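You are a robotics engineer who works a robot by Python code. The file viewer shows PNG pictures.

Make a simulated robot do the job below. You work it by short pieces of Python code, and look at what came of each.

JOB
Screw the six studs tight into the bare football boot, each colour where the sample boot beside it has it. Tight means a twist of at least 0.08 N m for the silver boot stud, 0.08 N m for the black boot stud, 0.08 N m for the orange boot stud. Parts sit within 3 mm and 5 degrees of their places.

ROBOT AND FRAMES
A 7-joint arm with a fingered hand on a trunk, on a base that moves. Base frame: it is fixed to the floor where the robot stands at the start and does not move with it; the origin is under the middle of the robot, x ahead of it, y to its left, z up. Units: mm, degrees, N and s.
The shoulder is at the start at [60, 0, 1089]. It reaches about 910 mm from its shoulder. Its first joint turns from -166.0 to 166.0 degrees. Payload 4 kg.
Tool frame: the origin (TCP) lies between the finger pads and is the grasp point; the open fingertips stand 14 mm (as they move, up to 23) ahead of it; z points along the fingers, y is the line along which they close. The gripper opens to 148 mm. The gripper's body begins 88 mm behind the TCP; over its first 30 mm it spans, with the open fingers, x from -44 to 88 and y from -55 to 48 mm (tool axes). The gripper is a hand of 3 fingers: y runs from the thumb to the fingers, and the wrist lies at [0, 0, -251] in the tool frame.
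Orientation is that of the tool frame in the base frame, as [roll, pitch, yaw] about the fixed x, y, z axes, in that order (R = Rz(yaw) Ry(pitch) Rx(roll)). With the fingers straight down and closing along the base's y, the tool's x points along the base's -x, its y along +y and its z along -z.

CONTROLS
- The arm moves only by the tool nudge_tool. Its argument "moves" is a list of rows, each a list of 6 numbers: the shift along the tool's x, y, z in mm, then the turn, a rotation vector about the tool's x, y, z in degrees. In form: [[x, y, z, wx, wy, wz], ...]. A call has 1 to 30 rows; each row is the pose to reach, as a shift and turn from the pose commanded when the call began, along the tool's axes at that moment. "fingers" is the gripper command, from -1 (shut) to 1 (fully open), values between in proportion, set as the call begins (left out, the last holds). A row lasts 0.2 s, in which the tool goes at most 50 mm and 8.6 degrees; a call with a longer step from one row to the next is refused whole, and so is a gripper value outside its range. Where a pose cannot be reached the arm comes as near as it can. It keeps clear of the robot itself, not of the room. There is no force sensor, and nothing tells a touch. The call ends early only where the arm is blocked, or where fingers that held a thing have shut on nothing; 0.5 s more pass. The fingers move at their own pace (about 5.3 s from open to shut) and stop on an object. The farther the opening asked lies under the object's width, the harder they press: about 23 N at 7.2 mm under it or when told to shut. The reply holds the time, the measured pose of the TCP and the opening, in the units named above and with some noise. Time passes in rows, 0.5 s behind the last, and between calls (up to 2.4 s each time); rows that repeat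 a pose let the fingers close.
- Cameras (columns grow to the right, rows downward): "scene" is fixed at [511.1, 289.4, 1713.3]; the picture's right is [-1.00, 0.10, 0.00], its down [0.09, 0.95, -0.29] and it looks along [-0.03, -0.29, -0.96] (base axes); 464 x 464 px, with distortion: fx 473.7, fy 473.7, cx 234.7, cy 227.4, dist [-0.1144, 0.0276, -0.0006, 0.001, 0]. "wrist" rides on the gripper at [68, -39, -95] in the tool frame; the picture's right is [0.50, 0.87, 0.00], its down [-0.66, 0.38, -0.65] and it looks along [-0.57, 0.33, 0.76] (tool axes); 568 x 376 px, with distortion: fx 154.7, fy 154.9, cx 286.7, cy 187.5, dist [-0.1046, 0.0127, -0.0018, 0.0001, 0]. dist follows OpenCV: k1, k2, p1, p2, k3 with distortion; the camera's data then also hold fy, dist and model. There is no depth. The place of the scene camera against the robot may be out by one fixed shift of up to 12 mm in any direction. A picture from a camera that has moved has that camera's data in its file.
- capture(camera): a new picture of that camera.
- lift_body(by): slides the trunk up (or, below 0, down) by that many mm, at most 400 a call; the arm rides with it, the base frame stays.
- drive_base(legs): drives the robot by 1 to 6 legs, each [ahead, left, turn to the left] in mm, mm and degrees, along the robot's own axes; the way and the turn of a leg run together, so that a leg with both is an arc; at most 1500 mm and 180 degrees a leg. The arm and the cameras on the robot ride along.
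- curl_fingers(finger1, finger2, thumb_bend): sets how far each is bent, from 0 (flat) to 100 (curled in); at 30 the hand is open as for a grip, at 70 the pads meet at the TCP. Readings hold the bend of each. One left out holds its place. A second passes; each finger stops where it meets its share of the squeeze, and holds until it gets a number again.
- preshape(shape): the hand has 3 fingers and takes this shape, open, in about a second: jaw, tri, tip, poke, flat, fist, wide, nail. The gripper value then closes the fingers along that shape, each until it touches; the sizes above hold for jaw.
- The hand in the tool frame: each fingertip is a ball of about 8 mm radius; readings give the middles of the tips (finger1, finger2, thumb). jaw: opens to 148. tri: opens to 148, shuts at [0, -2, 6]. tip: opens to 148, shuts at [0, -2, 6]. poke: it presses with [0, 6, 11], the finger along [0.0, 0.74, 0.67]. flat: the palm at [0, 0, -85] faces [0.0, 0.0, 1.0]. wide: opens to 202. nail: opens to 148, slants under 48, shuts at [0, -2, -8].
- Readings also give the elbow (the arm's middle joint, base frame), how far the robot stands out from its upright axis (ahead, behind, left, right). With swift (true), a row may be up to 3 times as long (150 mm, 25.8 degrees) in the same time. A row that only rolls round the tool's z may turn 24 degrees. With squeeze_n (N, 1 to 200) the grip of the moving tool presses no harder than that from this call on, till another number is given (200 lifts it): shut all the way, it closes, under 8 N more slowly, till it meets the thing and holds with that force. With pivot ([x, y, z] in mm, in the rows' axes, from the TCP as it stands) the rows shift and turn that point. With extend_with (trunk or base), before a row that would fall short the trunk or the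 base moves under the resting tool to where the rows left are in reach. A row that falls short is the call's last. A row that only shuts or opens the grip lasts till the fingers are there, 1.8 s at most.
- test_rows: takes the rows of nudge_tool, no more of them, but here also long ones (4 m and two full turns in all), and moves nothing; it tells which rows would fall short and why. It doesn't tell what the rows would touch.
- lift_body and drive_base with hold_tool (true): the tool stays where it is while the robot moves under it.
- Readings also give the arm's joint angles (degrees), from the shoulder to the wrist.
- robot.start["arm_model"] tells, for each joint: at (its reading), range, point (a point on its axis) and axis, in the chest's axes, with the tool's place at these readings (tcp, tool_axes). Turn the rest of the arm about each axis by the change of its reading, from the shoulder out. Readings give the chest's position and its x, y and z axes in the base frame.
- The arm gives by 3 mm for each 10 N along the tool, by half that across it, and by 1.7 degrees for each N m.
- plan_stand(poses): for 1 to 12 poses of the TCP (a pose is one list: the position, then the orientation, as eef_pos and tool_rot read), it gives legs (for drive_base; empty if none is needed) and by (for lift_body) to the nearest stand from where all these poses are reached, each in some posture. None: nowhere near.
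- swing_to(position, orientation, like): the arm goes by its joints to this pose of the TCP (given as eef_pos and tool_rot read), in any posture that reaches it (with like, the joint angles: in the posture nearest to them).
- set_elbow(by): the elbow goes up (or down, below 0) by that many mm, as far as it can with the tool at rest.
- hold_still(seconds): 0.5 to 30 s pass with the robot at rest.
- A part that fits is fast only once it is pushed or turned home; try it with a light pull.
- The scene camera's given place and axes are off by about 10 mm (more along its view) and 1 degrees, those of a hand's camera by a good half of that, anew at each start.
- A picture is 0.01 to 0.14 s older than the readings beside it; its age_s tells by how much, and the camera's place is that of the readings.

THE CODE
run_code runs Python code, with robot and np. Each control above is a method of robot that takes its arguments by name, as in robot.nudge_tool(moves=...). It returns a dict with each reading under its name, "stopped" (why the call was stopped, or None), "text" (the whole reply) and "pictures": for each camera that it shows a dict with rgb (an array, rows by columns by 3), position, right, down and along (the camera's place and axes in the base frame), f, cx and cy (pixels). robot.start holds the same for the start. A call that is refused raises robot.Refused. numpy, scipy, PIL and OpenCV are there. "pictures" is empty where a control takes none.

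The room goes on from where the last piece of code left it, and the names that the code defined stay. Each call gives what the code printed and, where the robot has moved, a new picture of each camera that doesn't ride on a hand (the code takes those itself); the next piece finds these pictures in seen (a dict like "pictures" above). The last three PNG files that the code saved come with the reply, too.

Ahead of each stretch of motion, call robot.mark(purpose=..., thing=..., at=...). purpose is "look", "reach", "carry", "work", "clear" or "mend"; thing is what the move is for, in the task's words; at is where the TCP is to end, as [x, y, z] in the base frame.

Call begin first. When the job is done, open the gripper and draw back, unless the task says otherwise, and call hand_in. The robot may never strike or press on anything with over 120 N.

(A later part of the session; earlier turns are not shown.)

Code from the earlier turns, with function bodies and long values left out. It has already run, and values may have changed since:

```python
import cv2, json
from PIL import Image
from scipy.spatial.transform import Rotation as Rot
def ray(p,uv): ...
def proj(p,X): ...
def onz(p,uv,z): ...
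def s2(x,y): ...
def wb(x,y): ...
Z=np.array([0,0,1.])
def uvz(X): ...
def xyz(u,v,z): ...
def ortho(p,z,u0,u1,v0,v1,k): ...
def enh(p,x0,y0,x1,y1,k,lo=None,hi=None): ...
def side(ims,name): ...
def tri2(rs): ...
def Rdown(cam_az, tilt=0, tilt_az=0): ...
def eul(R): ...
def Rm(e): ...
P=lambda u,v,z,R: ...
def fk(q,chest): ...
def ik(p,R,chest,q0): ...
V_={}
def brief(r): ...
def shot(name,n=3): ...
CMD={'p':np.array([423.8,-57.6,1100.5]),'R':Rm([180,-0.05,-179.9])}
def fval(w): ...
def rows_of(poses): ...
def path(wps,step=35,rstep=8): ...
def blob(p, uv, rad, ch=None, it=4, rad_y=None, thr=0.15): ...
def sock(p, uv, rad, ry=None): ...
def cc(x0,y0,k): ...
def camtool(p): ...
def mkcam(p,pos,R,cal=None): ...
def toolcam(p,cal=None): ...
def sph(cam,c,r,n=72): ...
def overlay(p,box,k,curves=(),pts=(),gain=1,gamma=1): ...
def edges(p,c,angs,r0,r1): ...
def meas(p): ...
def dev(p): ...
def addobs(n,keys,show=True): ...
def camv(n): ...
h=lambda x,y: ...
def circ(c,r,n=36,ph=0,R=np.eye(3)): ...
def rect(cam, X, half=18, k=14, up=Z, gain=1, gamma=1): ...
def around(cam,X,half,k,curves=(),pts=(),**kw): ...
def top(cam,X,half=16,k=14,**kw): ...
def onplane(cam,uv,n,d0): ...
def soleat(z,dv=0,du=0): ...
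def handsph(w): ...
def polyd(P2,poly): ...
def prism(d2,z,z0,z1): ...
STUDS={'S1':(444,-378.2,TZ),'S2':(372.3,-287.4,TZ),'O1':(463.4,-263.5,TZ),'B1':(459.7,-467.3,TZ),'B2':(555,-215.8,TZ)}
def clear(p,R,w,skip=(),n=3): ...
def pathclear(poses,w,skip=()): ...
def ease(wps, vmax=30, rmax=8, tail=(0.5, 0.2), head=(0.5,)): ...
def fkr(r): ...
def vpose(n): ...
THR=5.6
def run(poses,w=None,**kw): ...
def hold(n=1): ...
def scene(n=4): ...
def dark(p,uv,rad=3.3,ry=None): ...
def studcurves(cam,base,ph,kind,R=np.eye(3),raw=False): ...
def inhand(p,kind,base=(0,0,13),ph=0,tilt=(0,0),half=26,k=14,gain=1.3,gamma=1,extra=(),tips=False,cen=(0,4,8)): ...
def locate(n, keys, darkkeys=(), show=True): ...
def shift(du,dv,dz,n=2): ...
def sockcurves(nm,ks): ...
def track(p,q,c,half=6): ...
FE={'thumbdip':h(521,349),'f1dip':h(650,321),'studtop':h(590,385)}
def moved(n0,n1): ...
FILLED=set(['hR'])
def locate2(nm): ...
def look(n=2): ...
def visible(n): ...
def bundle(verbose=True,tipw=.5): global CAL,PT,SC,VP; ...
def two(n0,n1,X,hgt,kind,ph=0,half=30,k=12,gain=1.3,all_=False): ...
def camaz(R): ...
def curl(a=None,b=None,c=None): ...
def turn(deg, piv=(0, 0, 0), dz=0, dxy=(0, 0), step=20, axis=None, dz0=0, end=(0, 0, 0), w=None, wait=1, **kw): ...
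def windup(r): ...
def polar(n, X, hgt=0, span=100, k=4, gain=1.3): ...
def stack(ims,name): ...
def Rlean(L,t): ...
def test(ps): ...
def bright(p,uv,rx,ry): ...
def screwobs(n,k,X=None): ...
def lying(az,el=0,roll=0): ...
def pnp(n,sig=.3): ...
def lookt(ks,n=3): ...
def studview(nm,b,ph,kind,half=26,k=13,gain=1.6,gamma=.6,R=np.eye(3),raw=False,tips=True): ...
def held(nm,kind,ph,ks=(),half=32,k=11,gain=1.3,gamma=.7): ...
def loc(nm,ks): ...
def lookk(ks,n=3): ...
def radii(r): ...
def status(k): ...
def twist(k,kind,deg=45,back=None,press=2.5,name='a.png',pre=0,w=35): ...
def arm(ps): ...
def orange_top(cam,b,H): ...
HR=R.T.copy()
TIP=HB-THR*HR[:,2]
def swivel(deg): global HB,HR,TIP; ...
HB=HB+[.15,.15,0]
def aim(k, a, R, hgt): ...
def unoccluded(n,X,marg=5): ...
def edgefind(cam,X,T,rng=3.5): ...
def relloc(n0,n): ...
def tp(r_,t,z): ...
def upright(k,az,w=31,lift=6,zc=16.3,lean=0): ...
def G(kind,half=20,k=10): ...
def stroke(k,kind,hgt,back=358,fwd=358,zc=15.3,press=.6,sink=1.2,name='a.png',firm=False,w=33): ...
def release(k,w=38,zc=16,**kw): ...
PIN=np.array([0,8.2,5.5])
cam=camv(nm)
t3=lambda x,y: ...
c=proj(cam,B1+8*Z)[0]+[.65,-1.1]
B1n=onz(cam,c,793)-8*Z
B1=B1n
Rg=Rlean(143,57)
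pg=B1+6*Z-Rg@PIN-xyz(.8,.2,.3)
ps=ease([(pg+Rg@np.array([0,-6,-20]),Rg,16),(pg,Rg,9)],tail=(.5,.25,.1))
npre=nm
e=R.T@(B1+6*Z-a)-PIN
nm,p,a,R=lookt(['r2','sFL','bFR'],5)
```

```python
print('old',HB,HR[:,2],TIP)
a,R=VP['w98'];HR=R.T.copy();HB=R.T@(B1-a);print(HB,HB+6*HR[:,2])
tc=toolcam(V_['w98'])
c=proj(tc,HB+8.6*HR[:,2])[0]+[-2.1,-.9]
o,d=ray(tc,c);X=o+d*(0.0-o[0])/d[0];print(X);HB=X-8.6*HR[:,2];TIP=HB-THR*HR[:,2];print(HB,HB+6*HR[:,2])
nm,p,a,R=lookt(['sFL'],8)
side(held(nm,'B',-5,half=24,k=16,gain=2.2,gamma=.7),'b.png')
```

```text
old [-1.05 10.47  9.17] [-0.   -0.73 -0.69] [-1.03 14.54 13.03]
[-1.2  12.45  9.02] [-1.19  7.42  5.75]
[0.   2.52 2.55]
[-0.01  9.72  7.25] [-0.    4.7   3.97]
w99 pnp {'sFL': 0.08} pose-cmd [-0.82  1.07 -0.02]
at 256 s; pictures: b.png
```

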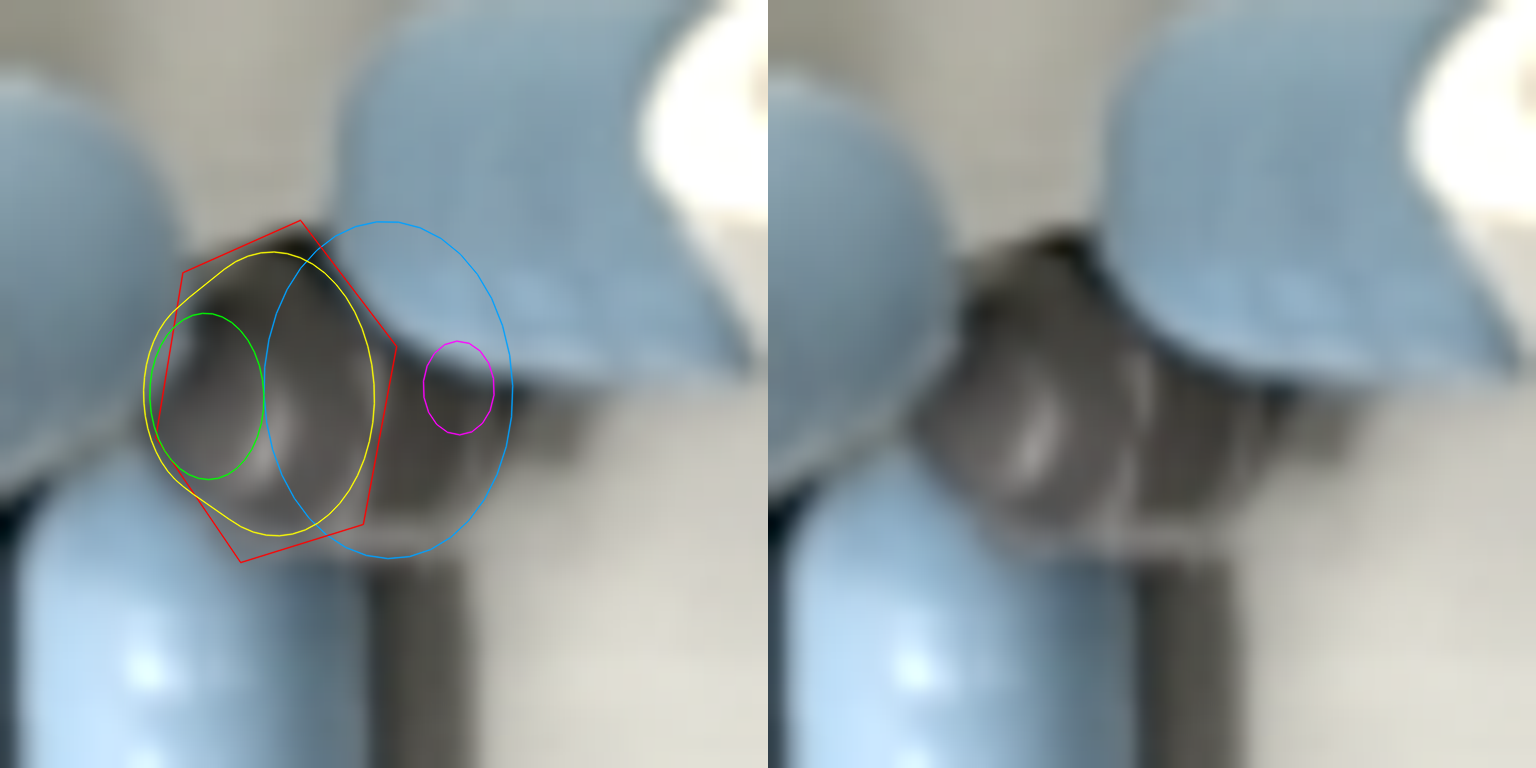

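```python
HB=np.array([-.95,5.75,4.9])-6*HR[:,2];TIP=HB-THR*HR[:,2]
del STUDS['B1']
p0=CMD['p'].copy();Ri=Rlean(155,57)
pi=PT['mL']+5*Z-Ri@TIP-xyz(.8,.5,0)
wps=[(p0+xyz(-2,2,14),None,10),(p0+xyz(-28,30,50),None,24),(xyz(430,-385,930),None),(xyz(460,-325,985),Rlean(146,57)),(pi+xyz(-50,-10,34),Ri),(pi+xyz(0,0,14),Ri,22),(pi,Ri,9)]
ps=ease(wps,vmax=34,tail=(.5,.25))
print(len(ps),pathclear(ps,19));arm(ps);assert test(ps)
robot.mark(purpose='carry',thing='black boot stud',at=list(pi-7*Z))
r=run(ps)
nm,p,a,R=lookt([])
side(held(nm,'B',-5,['mL'],half=30,k=12,gain=1.5),'a.png')
overlay(p,(0,0,568,376),2,pts=proj(camv(nm),[PT[k] for k in ('mL','tL','hL')])).save('b.png')
```

```text
20 [(3.5, 'table', 'f0 z6'), (5.3, 'bare', 'f0 z6'), (5.9, 'side wall', 'cam'), (17.0, 'sample', 'f2 z6')]
4 [-12.  49. -39. 140. 150.  70.  28.] 0.0 elbow [ 369. -187. 1292.] wrist [ 263. -300. 1005.]
9 [ 40.  10.  32. 147. 164.  29.   2.] 30.4 elbow [ 173. -132. 1416.] wrist [ 307. -234. 1137.]
14 [-56.  23. -45. 139. 164.  35.  27.] 0.0 elbow [ 292.  -24. 1390.] wrist [ 409. -166. 1121.]
19 [-61.  36. -48. 132. 164.  37.  37.] 0.0 elbow [ 346.   11. 1349.] wrist [ 450. -158. 1091.]
would fall short: row 7, 8, 9, 10, 11, 12, 13 (row 7: joint 4 at its end (1 is at the shoulder); short by 12.0 mm and 0.0 degrees; another posture of the arm reaches the last pose; with extend_with the robot looks for a place from which the rows are in reach)
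fingertips at the last pose, as now bent (base frame): [[659.0, 190.0, 947.0], [653.0, 218.0, 947.0], [663.0, 206.0, 962.0]]
Traceback (most recent call last):
  File "code127", line 7, in <module>
    print(len(ps),pathclear(ps,19));arm(ps);assert test(ps)
                                                   ~~~~^^^^
AssertionError
at 256 s; pictures: scene
```

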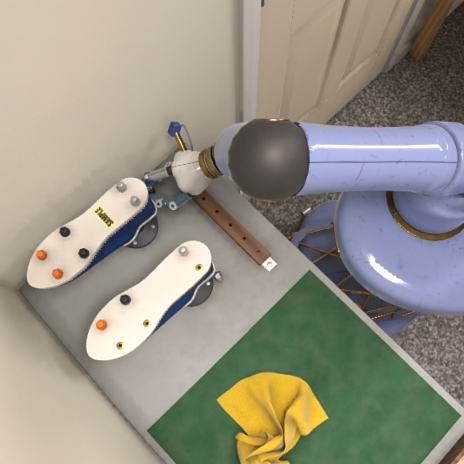

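```python
Ri=Rlean(180,57)
pi=PT['mL']+5*Z-Ri@TIP-xyz(.8,.5,0)
wps=[(p0+xyz(-2,2,14),None,10),(p0+xyz(-28,30,50),None,24),(xyz(430,-398,930),Rlean(158,52)),(xyz(465,-345,988),Rlean(172,50)),(pi+xyz(-50,-18,34),Ri),(pi+xyz(0,0,14),Ri,22),(pi,Ri,9)]
ps=ease(wps,vmax=34,tail=(.5,.25))
print(len(ps),pathclear(ps,19));arm(ps);assert test(ps)
robot.mark(purpose='carry',thing='black boot stud',at=list(pi-7*Z))
r=run(ps)
nm,p,a,R=lookt([])
side(held(nm,'B',-5,['mL'],half=30,k=12,gain=1.5),'a.png')
overlay(p,(0,0,568,376),2,pts=proj(camv(nm),[PT[k] for k in ('mL','tL','hL')])).save('b.png')
```

```text
20 [(3.5, 'table', 'f0 z6'), (5.3, 'bare', 'f0 z6'), (5.9, 'side wall', 'cam'), (16.5, 'Ba', 'f0 z-7')]
4 [-11.  48. -40. 138. 143.  69.  29.] 0.0 elbow [ 364. -193. 1293.] wrist [ 258. -315. 1011.]
9 [-23.  20. -51. 137. 100.  54.  43.] 0.0 elbow [ 259. -110. 1399.] wrist [ 280. -316. 1148.]
14 [-34.  26. -40. 132. 120.  53.  39.] 0.0 elbow [ 308.  -83. 1379.] wrist [ 391. -262. 1120.]
19 [-36.  34. -37. 128. 128.  52.  38.] 0.0 elbow [ 345.  -77. 1355.] wrist [ 430. -248. 1091.]
every row is in reach
fingertips at the last pose, as now bent (base frame): [[666.0, 193.0, 947.0], [648.0, 215.0, 947.0], [662.0, 209.0, 962.0]]
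t 260.2 uvz [ 640.54 -245.9   954.2 ] rot [-122.9, 0.1, -51.6] w 19.7 q [-36.3, 33.5, -37.3, 128.2, 127.8, 52.8, 37.4] stop None
   meas-cmd [ 0.1   1.7  -0.22] fk-cmd [-1.47  1.56 -0.1 ] [ 0.11 -0.06  0.01] tips [[14.7, 5.6, 4.6], [-13.9, 6.0, 5.9], [0.0, -11.2, 3.1]] chest [75.6, 48.0, 1090.1]
w100
at 260 s; pictures: scene, a.png, b.png
```

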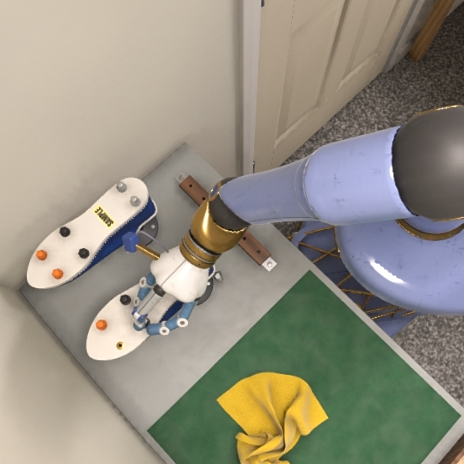

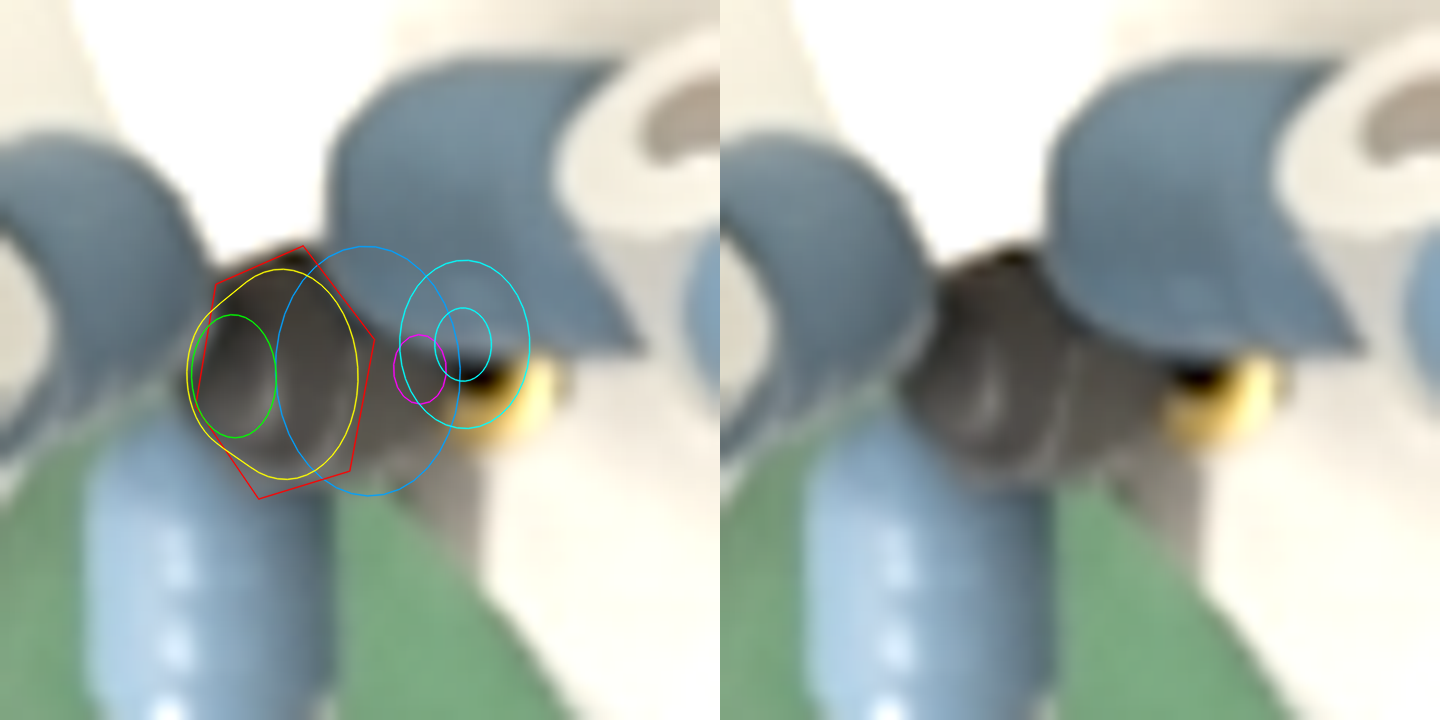

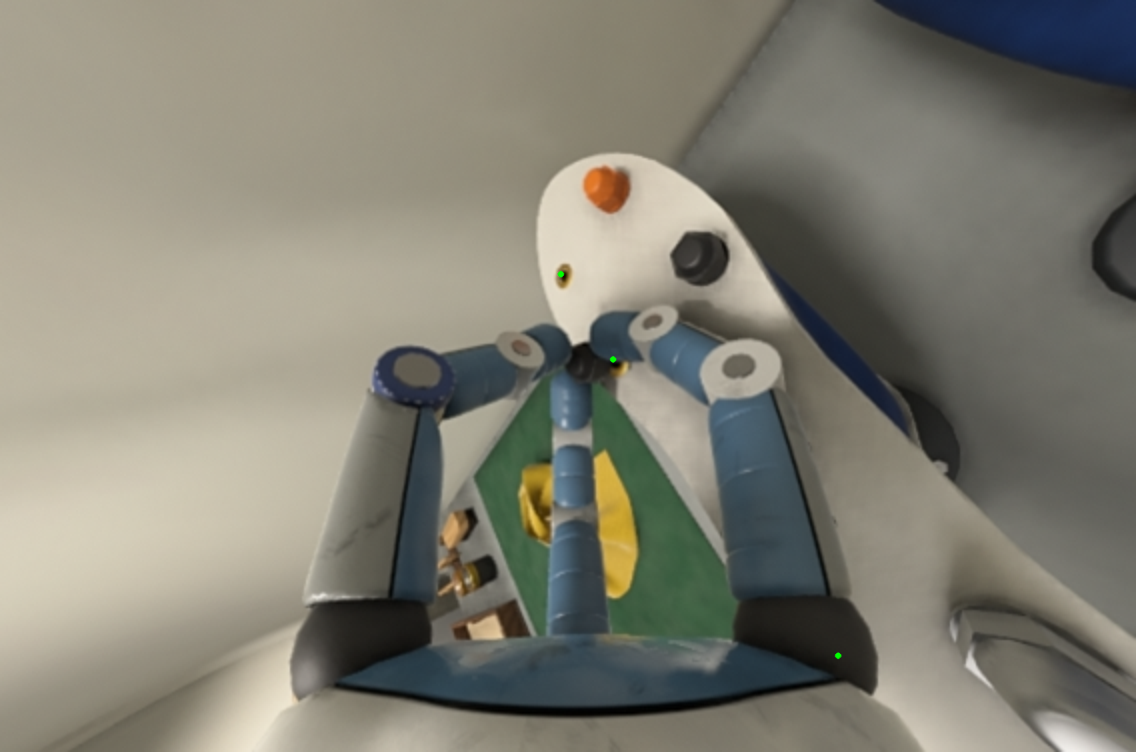

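```python
nm,p,a,R=lookk(['tL'],6)
for ref in ('w90','w70','w62','w56'):
    a,R=relloc(ref,nm);print(ref,'tip-socket',uvz(a+R@TIP-PT['mL']),'axis',uvz(R@HR[:,2]))
a,R=relloc('w90',nm)
side(held(nm,'B',-5,['mL'],half=24,k=15,gain=1.1),'a.png')
s=scene();cs=studcurves(s,a+R@HB,-5,'B',R@HR)
side([around(s,PT['mL'],22,16,cs,gamma=.7),around(s,PT['mL'],22,16,gamma=.7)],'c.png')
```

```text
w101 pnp {'tL': 0.08} pose-cmd [0.29 1.41 1.54]
relloc 46 edge pts, med 0.12 pose-cmd [0.74 1.23 0.74]
w90 tip-socket [0.06 0.81 5.75] axis [-0.01 -0.    1.  ]
relloc 56 edge pts, med 0.14 pose-cmd [ 1.54  1.6  -0.21]
w70 tip-socket [0.87 1.11 4.8 ] axis [-0.01 -0.    1.  ]
relloc 37 edge pts, med 0.11 pose-cmd [1.14 1.95 0.82]
w62 tip-socket [0.38 1.48 5.82] axis [-0. -0.  1.]
relloc 26 edge pts, med 0.25 pose-cmd [0.42 1.83 1.5 ]
w56 tip-socket [-0.32  1.36  6.51] axis [-0.01 -0.    1.  ]
relloc 45 edge pts, med 0.13 pose-cmd [0.72 1.28 0.81]
at 260 s; pictures: a.png, c.png
```

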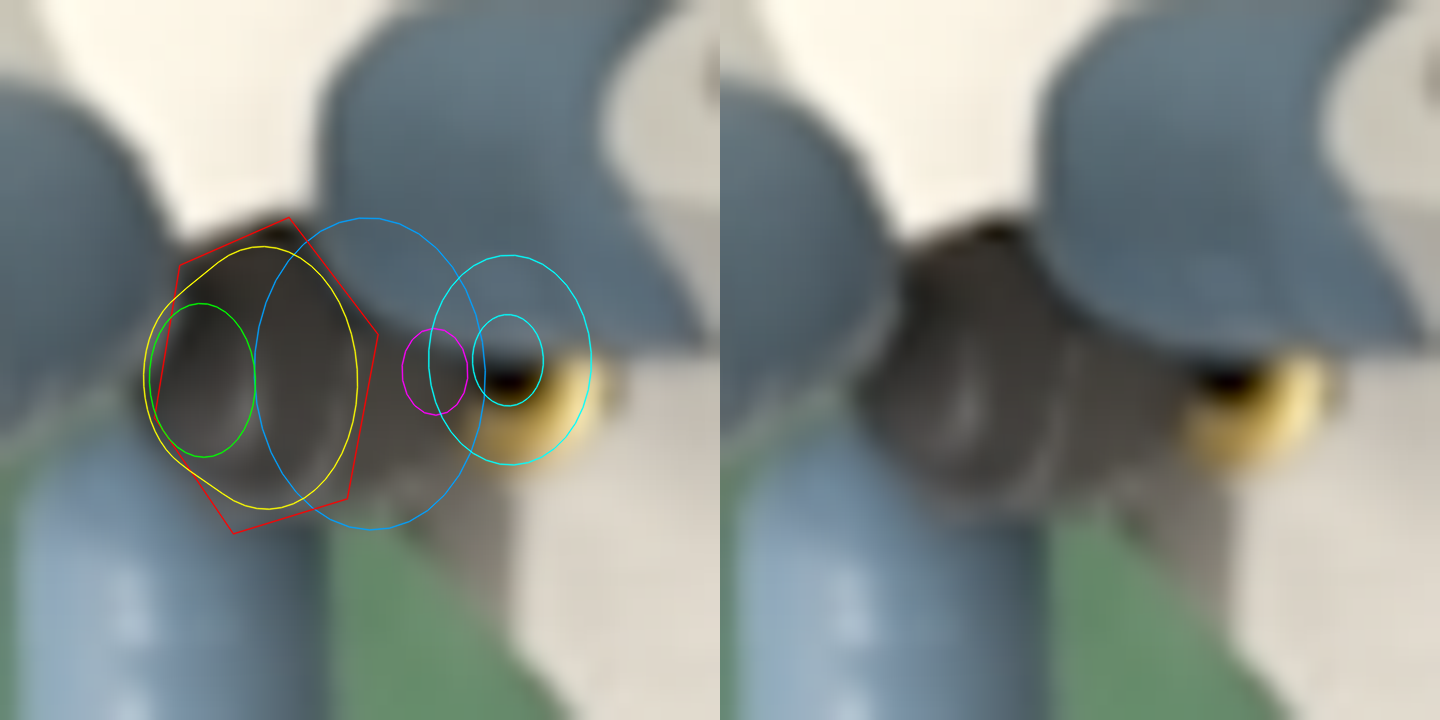

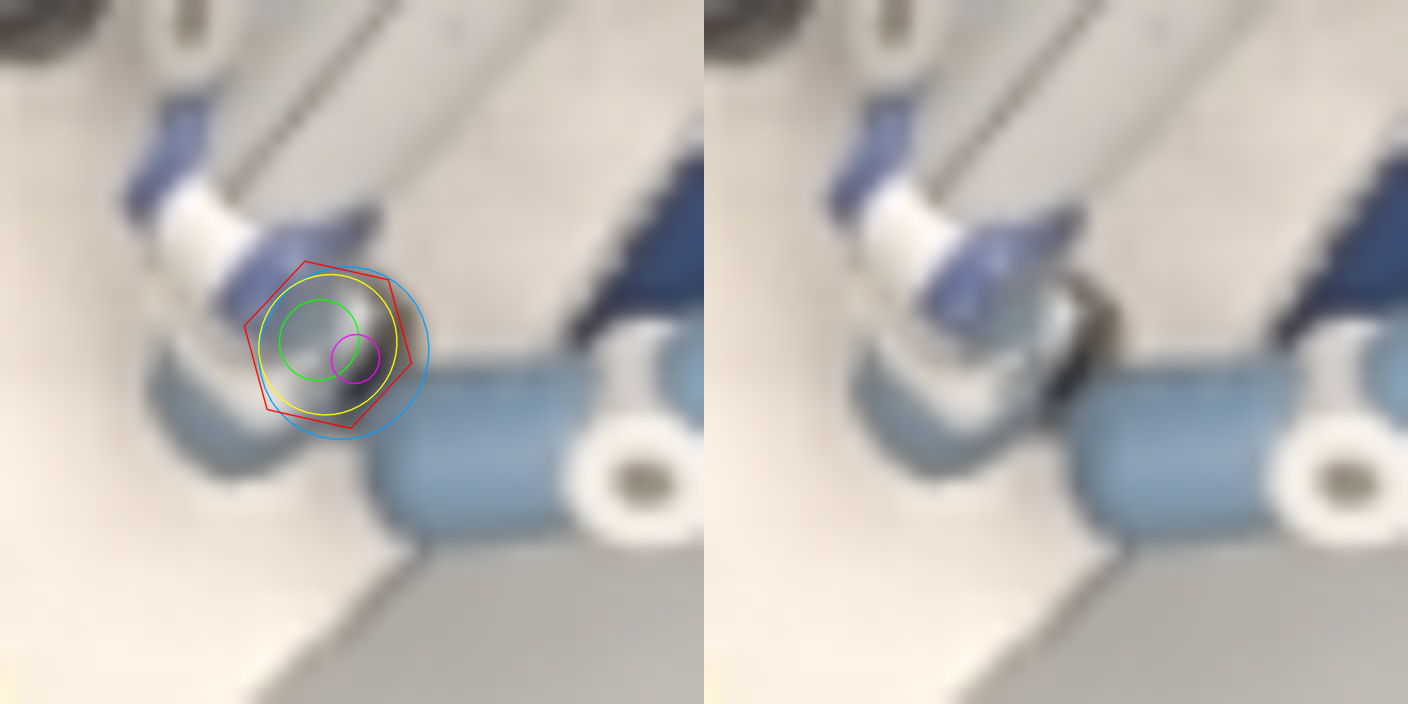

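```python
def tiploc(k,ks,refs,n=5):
    nm,p,a,R=lookk(ks,n);es=[];As=[];Rs=[]
    import io,contextlib
    with contextlib.redirect_stdout(io.StringIO()):
        for ref in refs:
            a,R=relloc(ref,nm);es.append(uvz(a+R@TIP-PT[k]));As.append(a);Rs.append(R)
    VP[nm]=(np.mean(As,0),Rot.from_matrix(Rs).mean().as_matrix())
    print('tip-socket',np.mean(es,0),'sd',np.std(es,0),'axis',uvz(VP[nm][1]@HR[:,2]));return nm,np.mean(es,0)
r=run(shift(-.3,-1.3,-4.3,2))
nm,e=tiploc('mL',['tL'],('w90','w70','w62'))
side(held(nm,'B',-5,['mL'],half=24,k=15,gain=1.1),'b.png')
```

```text
t 260.9 uvz [ 639.38 -247.53  950.7 ] rot [-122.9, 0.1, -51.6] w 19.7 q [-35.9, 34.1, -37.2, 128.2, 128.1, 53.4, 37.0] stop None
   meas-cmd [-0.76  1.37  0.58] fk-cmd [-2.37  1.01  0.99] [ 0.1  -0.09 -0.04] tips [[14.7, 5.6, 4.6], [-13.9, 6.0, 5.9], [0.0, -11.2, 3.1]] chest [75.5, 47.9, 1090.1]
w102 pnp {'tL': 0.09} pose-cmd [-0.77  1.5   1.65]
tip-socket [-1.14  0.16  0.65] sd [0.77 0.37 0.48] axis [-0.02 -0.01  1.  ]
at 261 s; pictures: scene, b.png
```

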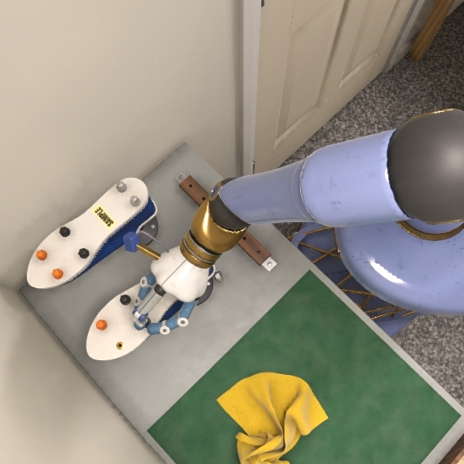

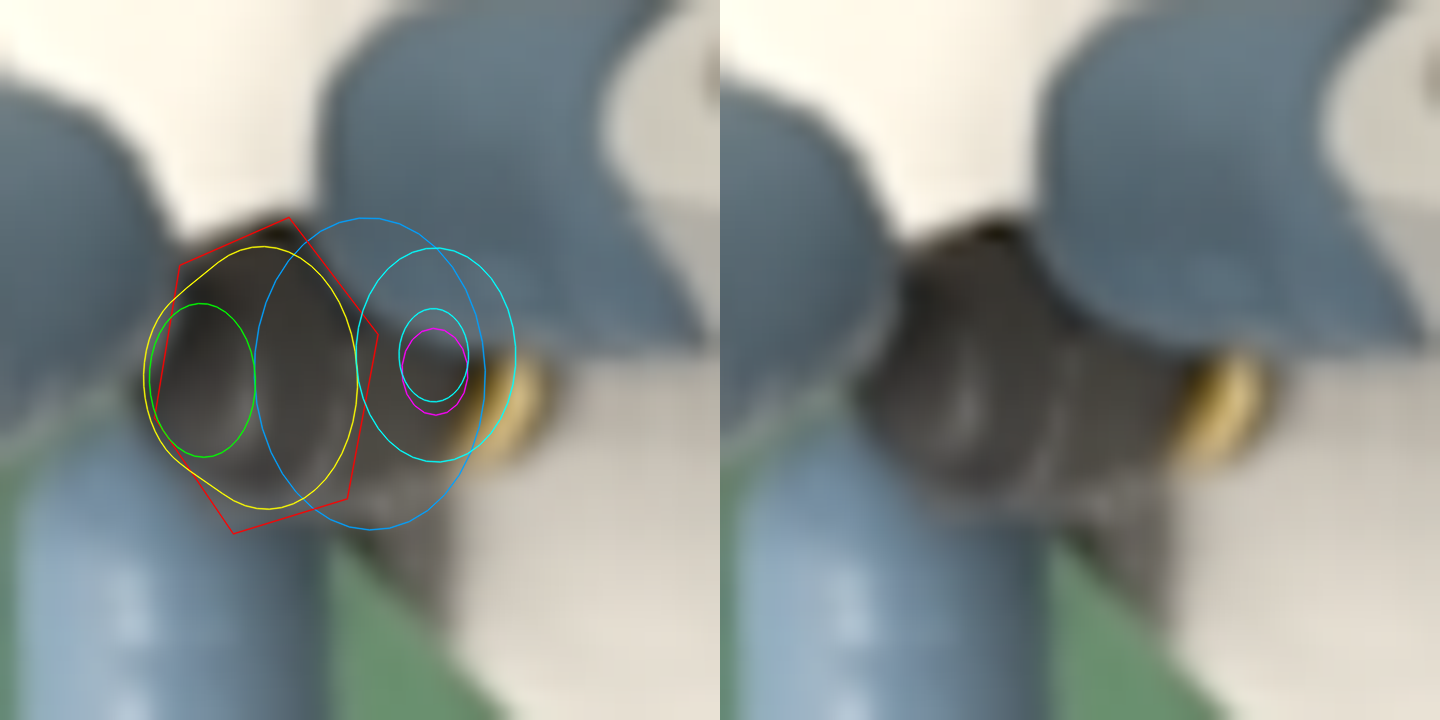

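```python
def ringview(nm,k,half=12,kk=24):
    cam=camv(nm);im=np.array(top(cam,PT[k],half,kk));c=half*kk
    for r_ in (2.7,7): cv2.circle(im,(c,c),int(r_*kk),(0,255,255),1,cv2.LINE_AA)
    return Image.fromarray(im)
print('w101',uvz(VP['w101'][0]+VP['w101'][1]@TIP-PT['mL']))
a,R=relloc('w101','w102');print('w102',uvz(a+R@TIP-PT['mL']))
side([ringview('w90','mL',kk=18),ringview('w101','mL',kk=18),ringview('w102','mL',kk=18),ringview('w102','tL',kk=18)],'a.png')
for n in ('w75','w76','w77','w78'): print(n,uvz(VP[n][0]+VP[n][1]@np.array([-1.03,14.54,13.03])-PT['tR']))
side([ringview(n,'tR',kk=18) for n in ('w70','w75','w76','w77')],'c.png')
```

```text
w101 [0.03 0.85 5.82]
relloc 96 edge pts, med 0.12 pose-cmd [-0.69  1.72  1.39]
w102 [-1.76 -0.05  2.09]
w75 [ 1.93  5.11 12.16]
w76 [-1.21 -0.41  3.28]
w77 [-0.77 -0.21  1.23]
w78 [ 0.53 -0.49 -1.63]
at 261 s; pictures: a.png, c.png
```

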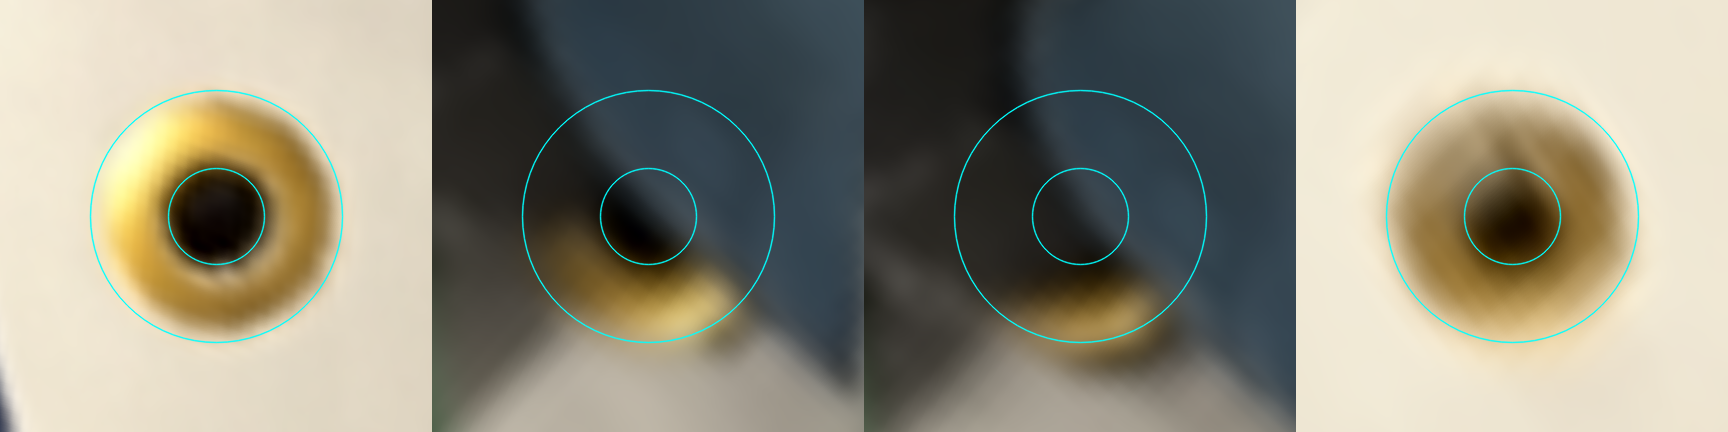

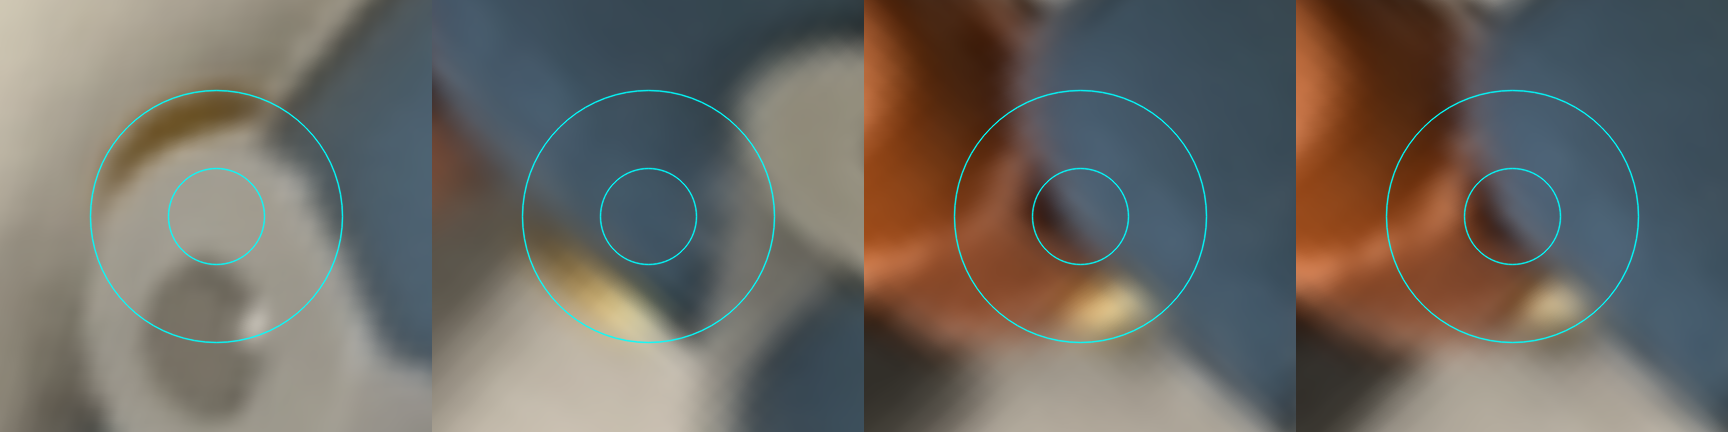

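```python
r=run(shift(1.4,.1,-1.6,1))
nm,e=tiploc('mL',['tL'],('w101','w102'))
side(held(nm,'B',-5,['mL'],half=24,k=12,gain=1.1)+[ringview(nm,'mL')],'b.png')
```

```text
t 261.4 uvz [ 642.25 -247.76  948.5 ] rot [-122.9, 0.1, -51.6] w 19.7 q [-35.8, 34.6, -37.0, 127.8, 128.4, 53.5, 37.0] stop None
   meas-cmd [ 0.71  1.04 -0.02] fk-cmd [-1.58  0.49  0.79] [ 0.09 -0.13 -0.05] tips [[14.7, 5.6, 4.6], [-13.9, 6.0, 5.9], [0.0, -11.2, 3.1]] chest [75.5, 48.0, 1090.1]
w103 pnp {'tL': 0.01} pose-cmd [-0.23  0.84  0.47]
tip-socket [-0.21 -0.8   0.09] sd [0.08 0.04 0.59] axis [ 0.   -0.01  1.  ]
at 261 s; pictures: scene, b.png
```

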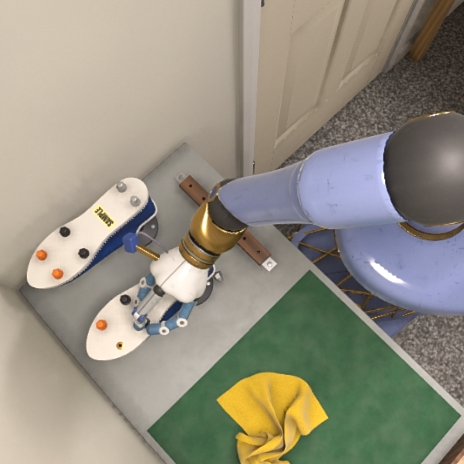

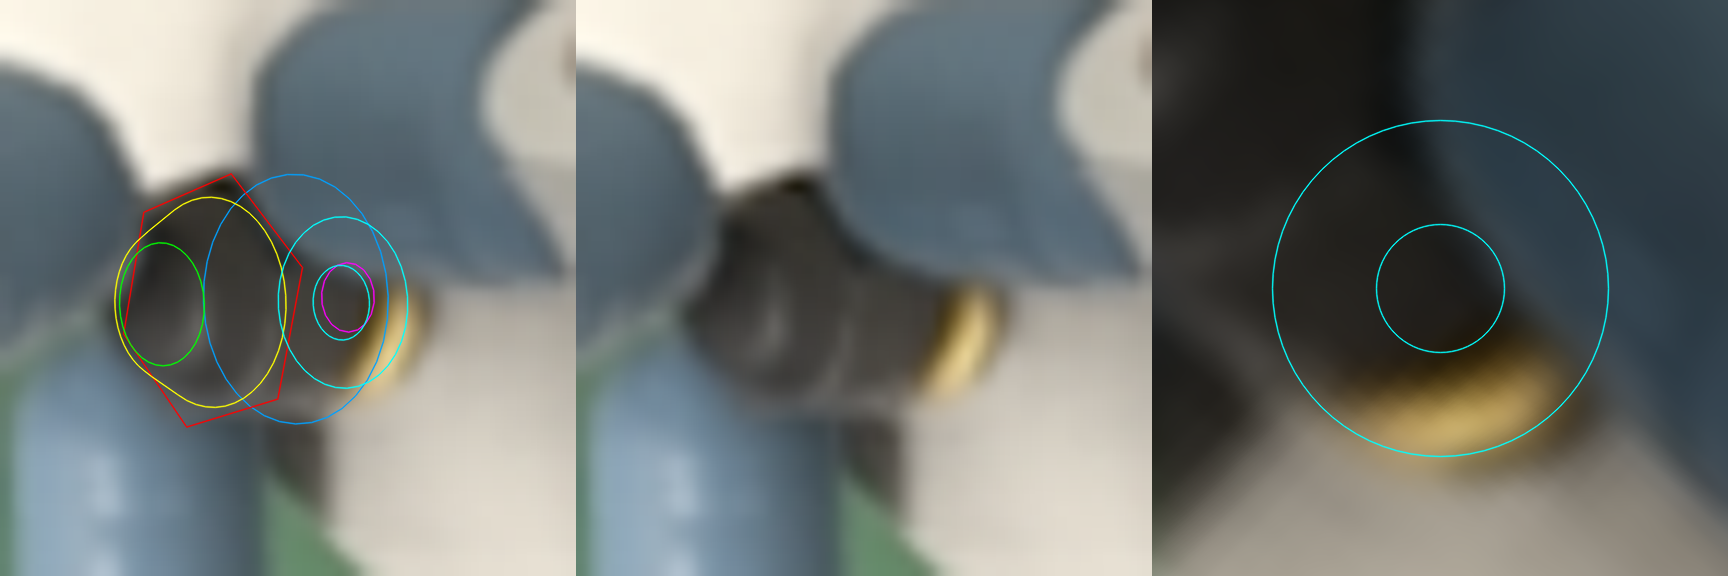

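```python
r=run([(CMD['p']+xyz(0,.9,-.6),CMD['R'].copy()),(CMD['p']+xyz(0,1.0,-2.6),CMD['R'].copy())])
nm,e=tiploc('mL',['tL'],('w101','w103'))
side(held(nm,'B',-5,['mL'],half=24,k=12,gain=1.1)+[ringview(nm,'mL')],'a.png')
print(FE);moved('w103',nm)
```

```text
t 262.0 uvz [ 641.78 -246.75  946.  ] rot [-122.9, 0.1, -51.6] w 19.6 q [-35.8, 35.0, -36.8, 127.8, 128.7, 53.7, 36.8] stop None
   meas-cmd [0.24 1.05 0.08] fk-cmd [-1.38  0.92  0.75] [ 0.17 -0.05  0.06] tips [[14.7, 5.6, 4.6], [-13.9, 6.0, 5.9], [0.0, -11.2, 3.1]] chest [75.4, 47.9, 1090.2]
w104 pnp {'tL': 0.08} pose-cmd [0.94 0.6  1.7 ]
tip-socket [ 1.14 -0.15 -1.42] sd [0.02 0.02 0.41] axis [-0. -0.  1.]
{'thumbdip': (260.25, 174.25), 'f1dip': (324.75, 160.25), 'studtop': (293.25, 180.75)}
moved {'thumbdip': [0.03, 0.03, 1.0], 'f1dip': [-0.03, 0.0, 1.0], 'studtop': [0.0, 0.03, 1.0]}
at 262 s; pictures: scene, a.png
```

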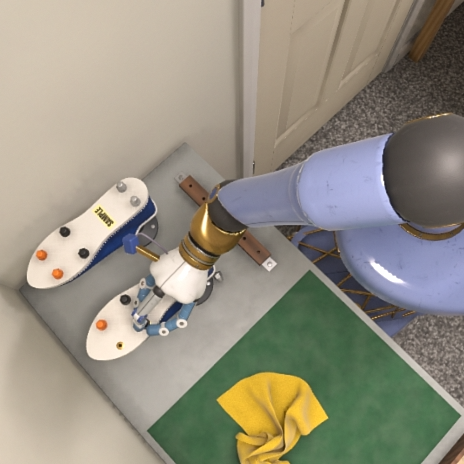

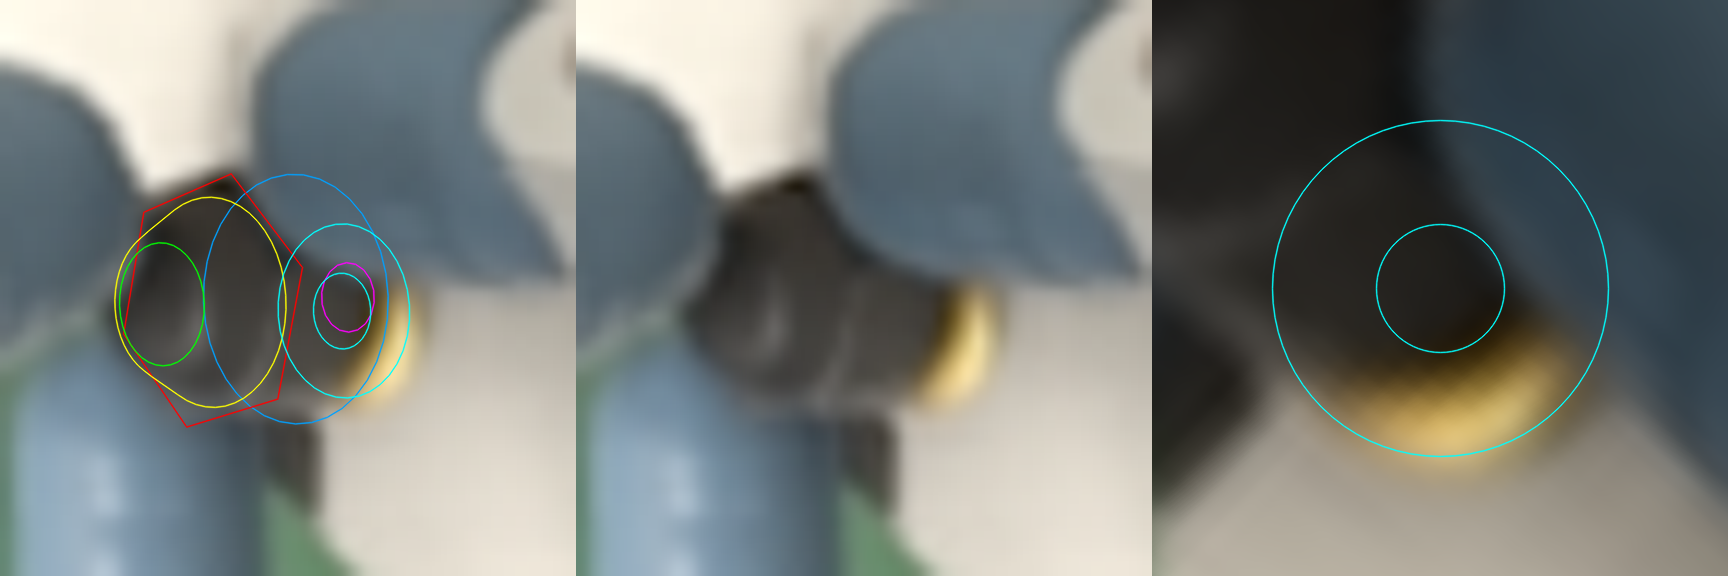

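```python
r=run(shift(-.6,0,-1.0,1))
nm,e=tiploc('mL',['tL'],('w101','w103','w104'))
side(held(nm,'B',-5,['mL'],half=24,k=12,gain=1.1)+[ringview(nm,'mL')],'b.png')
moved('w103',nm)
moved('w77','w78');moved('w57','w58')
```

```text
t 262.5 uvz [ 642.74 -245.85  945.7 ] rot [-122.9, 0.1, -51.6] w 20.4 q [-35.9, 35.0, -36.8, 127.9, 129.0, 53.8, 36.5] stop None
   meas-cmd [1.8  1.94 0.78] fk-cmd [-0.57  1.36  2.03] [ 0.05 -0.2   0.08] tips [[15.2, 5.1, 3.5], [-13.6, 5.7, 4.0], [-0.5, -12.3, 3.5]] chest [75.4, 47.9, 1090.2]
w105 pnp {'tL': 0.05} pose-cmd [0.89 0.91 1.73]
tip-socket [ 0.34  0.15 -2.32] sd [0.06 0.02 0.35] axis [-0. -0.  1.]
moved {'thumbdip': [-0.7, -0.03, 0.98], 'f1dip': [-0.9, -0.63, 0.99], 'studtop': [-0.5, -0.13, 0.98]}
moved {'thumbdip': [0.03, 0.03, 1.0], 'f1dip': [0.23, -0.16, 0.99], 'studtop': [0.27, -0.03, 0.97]}
moved {'thumbdip': [-0.37, -0.24, 0.99], 'f1dip': [-1.3, -0.43, 0.99], 'studtop': [-1.57, -0.53, 0.92]}
at 263 s; pictures: scene, b.png
```

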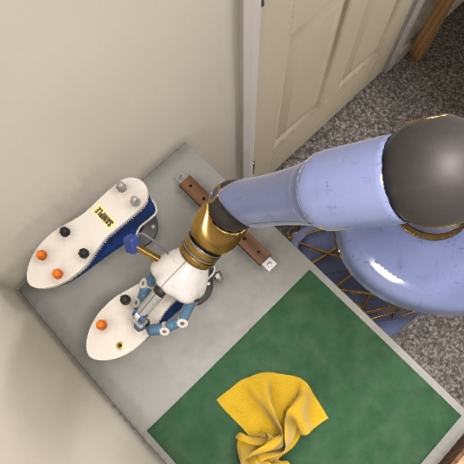

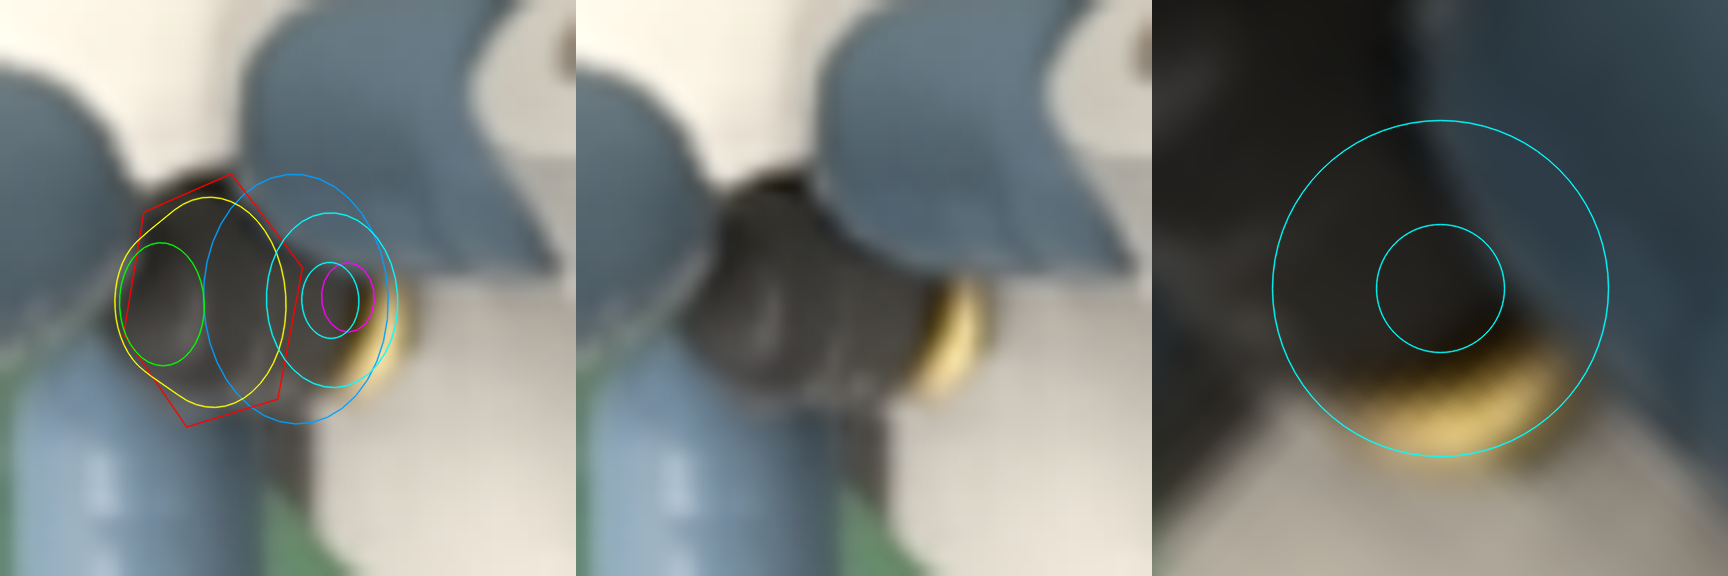

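```python
r=run(hold(2),w=27)
nm,e=tiploc('mL',['tL'],('w101','w104','w105'))
side(studview(nm,PT['mL']+3.8*Z,30,'B',half=24,k=14,gain=1.3,gamma=.6),'a.png')
```

```text
t 264.0 uvz [ 642.77 -245.49  945.8 ] rot [-122.9, 0.0, -51.6] w 27.3 q [-35.9, 35.0, -36.8, 128.0, 128.9, 53.7, 36.5] stop None
   meas-cmd [1.83 2.3  0.88] fk-cmd [-1.5   1.76  1.07] [0.05 0.01 0.08] tips [[16.6, 5.4, 4.0], [-17.7, 7.2, 3.7], [0.5, -15.8, 3.5]] chest [75.3, 48.0, 1090.2]
w106 pnp {'tL': 0.06} pose-cmd [0.64 1.39 1.7 ]
tip-socket [ 0.17  0.55 -2.53] sd [0.06 0.01 0.11] axis [-0. -0.  1.]
at 264 s; pictures: scene, a.png
```

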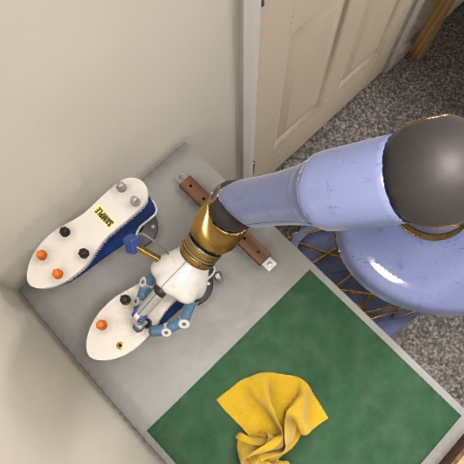

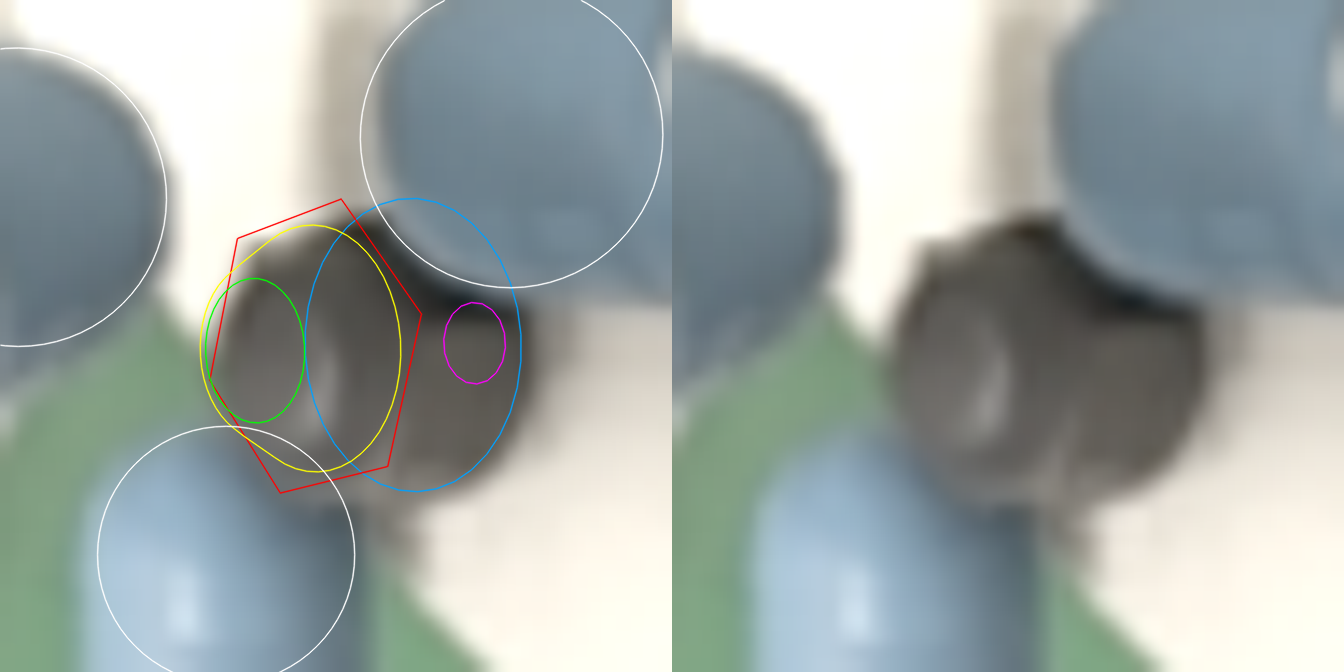

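```python
FILLED.add('mL')
r=upright('mL',320,w=33)
assert radii(r).min()>20
nm=status('mL')
side(studview(nm,PT['mL']+3.8*Z,30,'B',half=28,k=11,gain=1.3,gamma=.6),'b.png')
```

```text
11 [(-5.3, 'bare', 'f0 z6'), (9.3, 'Ba', 'f0 z-3'), (25.2, 'Sa', 'palm z-97'), (46.3, 'Oa', 'f0 z-7')]
every row is in reach
fingertips at the last pose, as now bent (base frame): [[667.0, 192.0, 943.0], [637.0, 208.0, 943.0], [663.0, 218.0, 944.0]]
t 266.7 uvz [ 641.1  -245.19  946.1 ] rot [-179.9, 0.1, -31.7] w 34.0 q [-46.8, 50.2, -51.4, 79.9, 40.1, 69.0, 112.9] stop None
   meas-cmd [-0.35  1.24 -0.53] fk-cmd [-0.25  0.3   0.38] [0.1  0.03 0.09] tips [[21.5, 12.4, 5.9], [-22.0, 11.7, 6.7], [0.1, -24.0, 5.8]] chest [76.6, 48.1, 1089.9]
w107 locate {'r1': 0.09, 'r2': 0.07, 'hL': 0.46, 'tL': 0.05} pose-cmd [0.82 0.71 0.47] [-0.03  0.05 -0.21]
tcp-socket [ 0.02  0.41 16.77] 319.78723083301065 windup,r,z (-0.7, 24.6, 6.1)
at 267 s; pictures: scene, b.png
```

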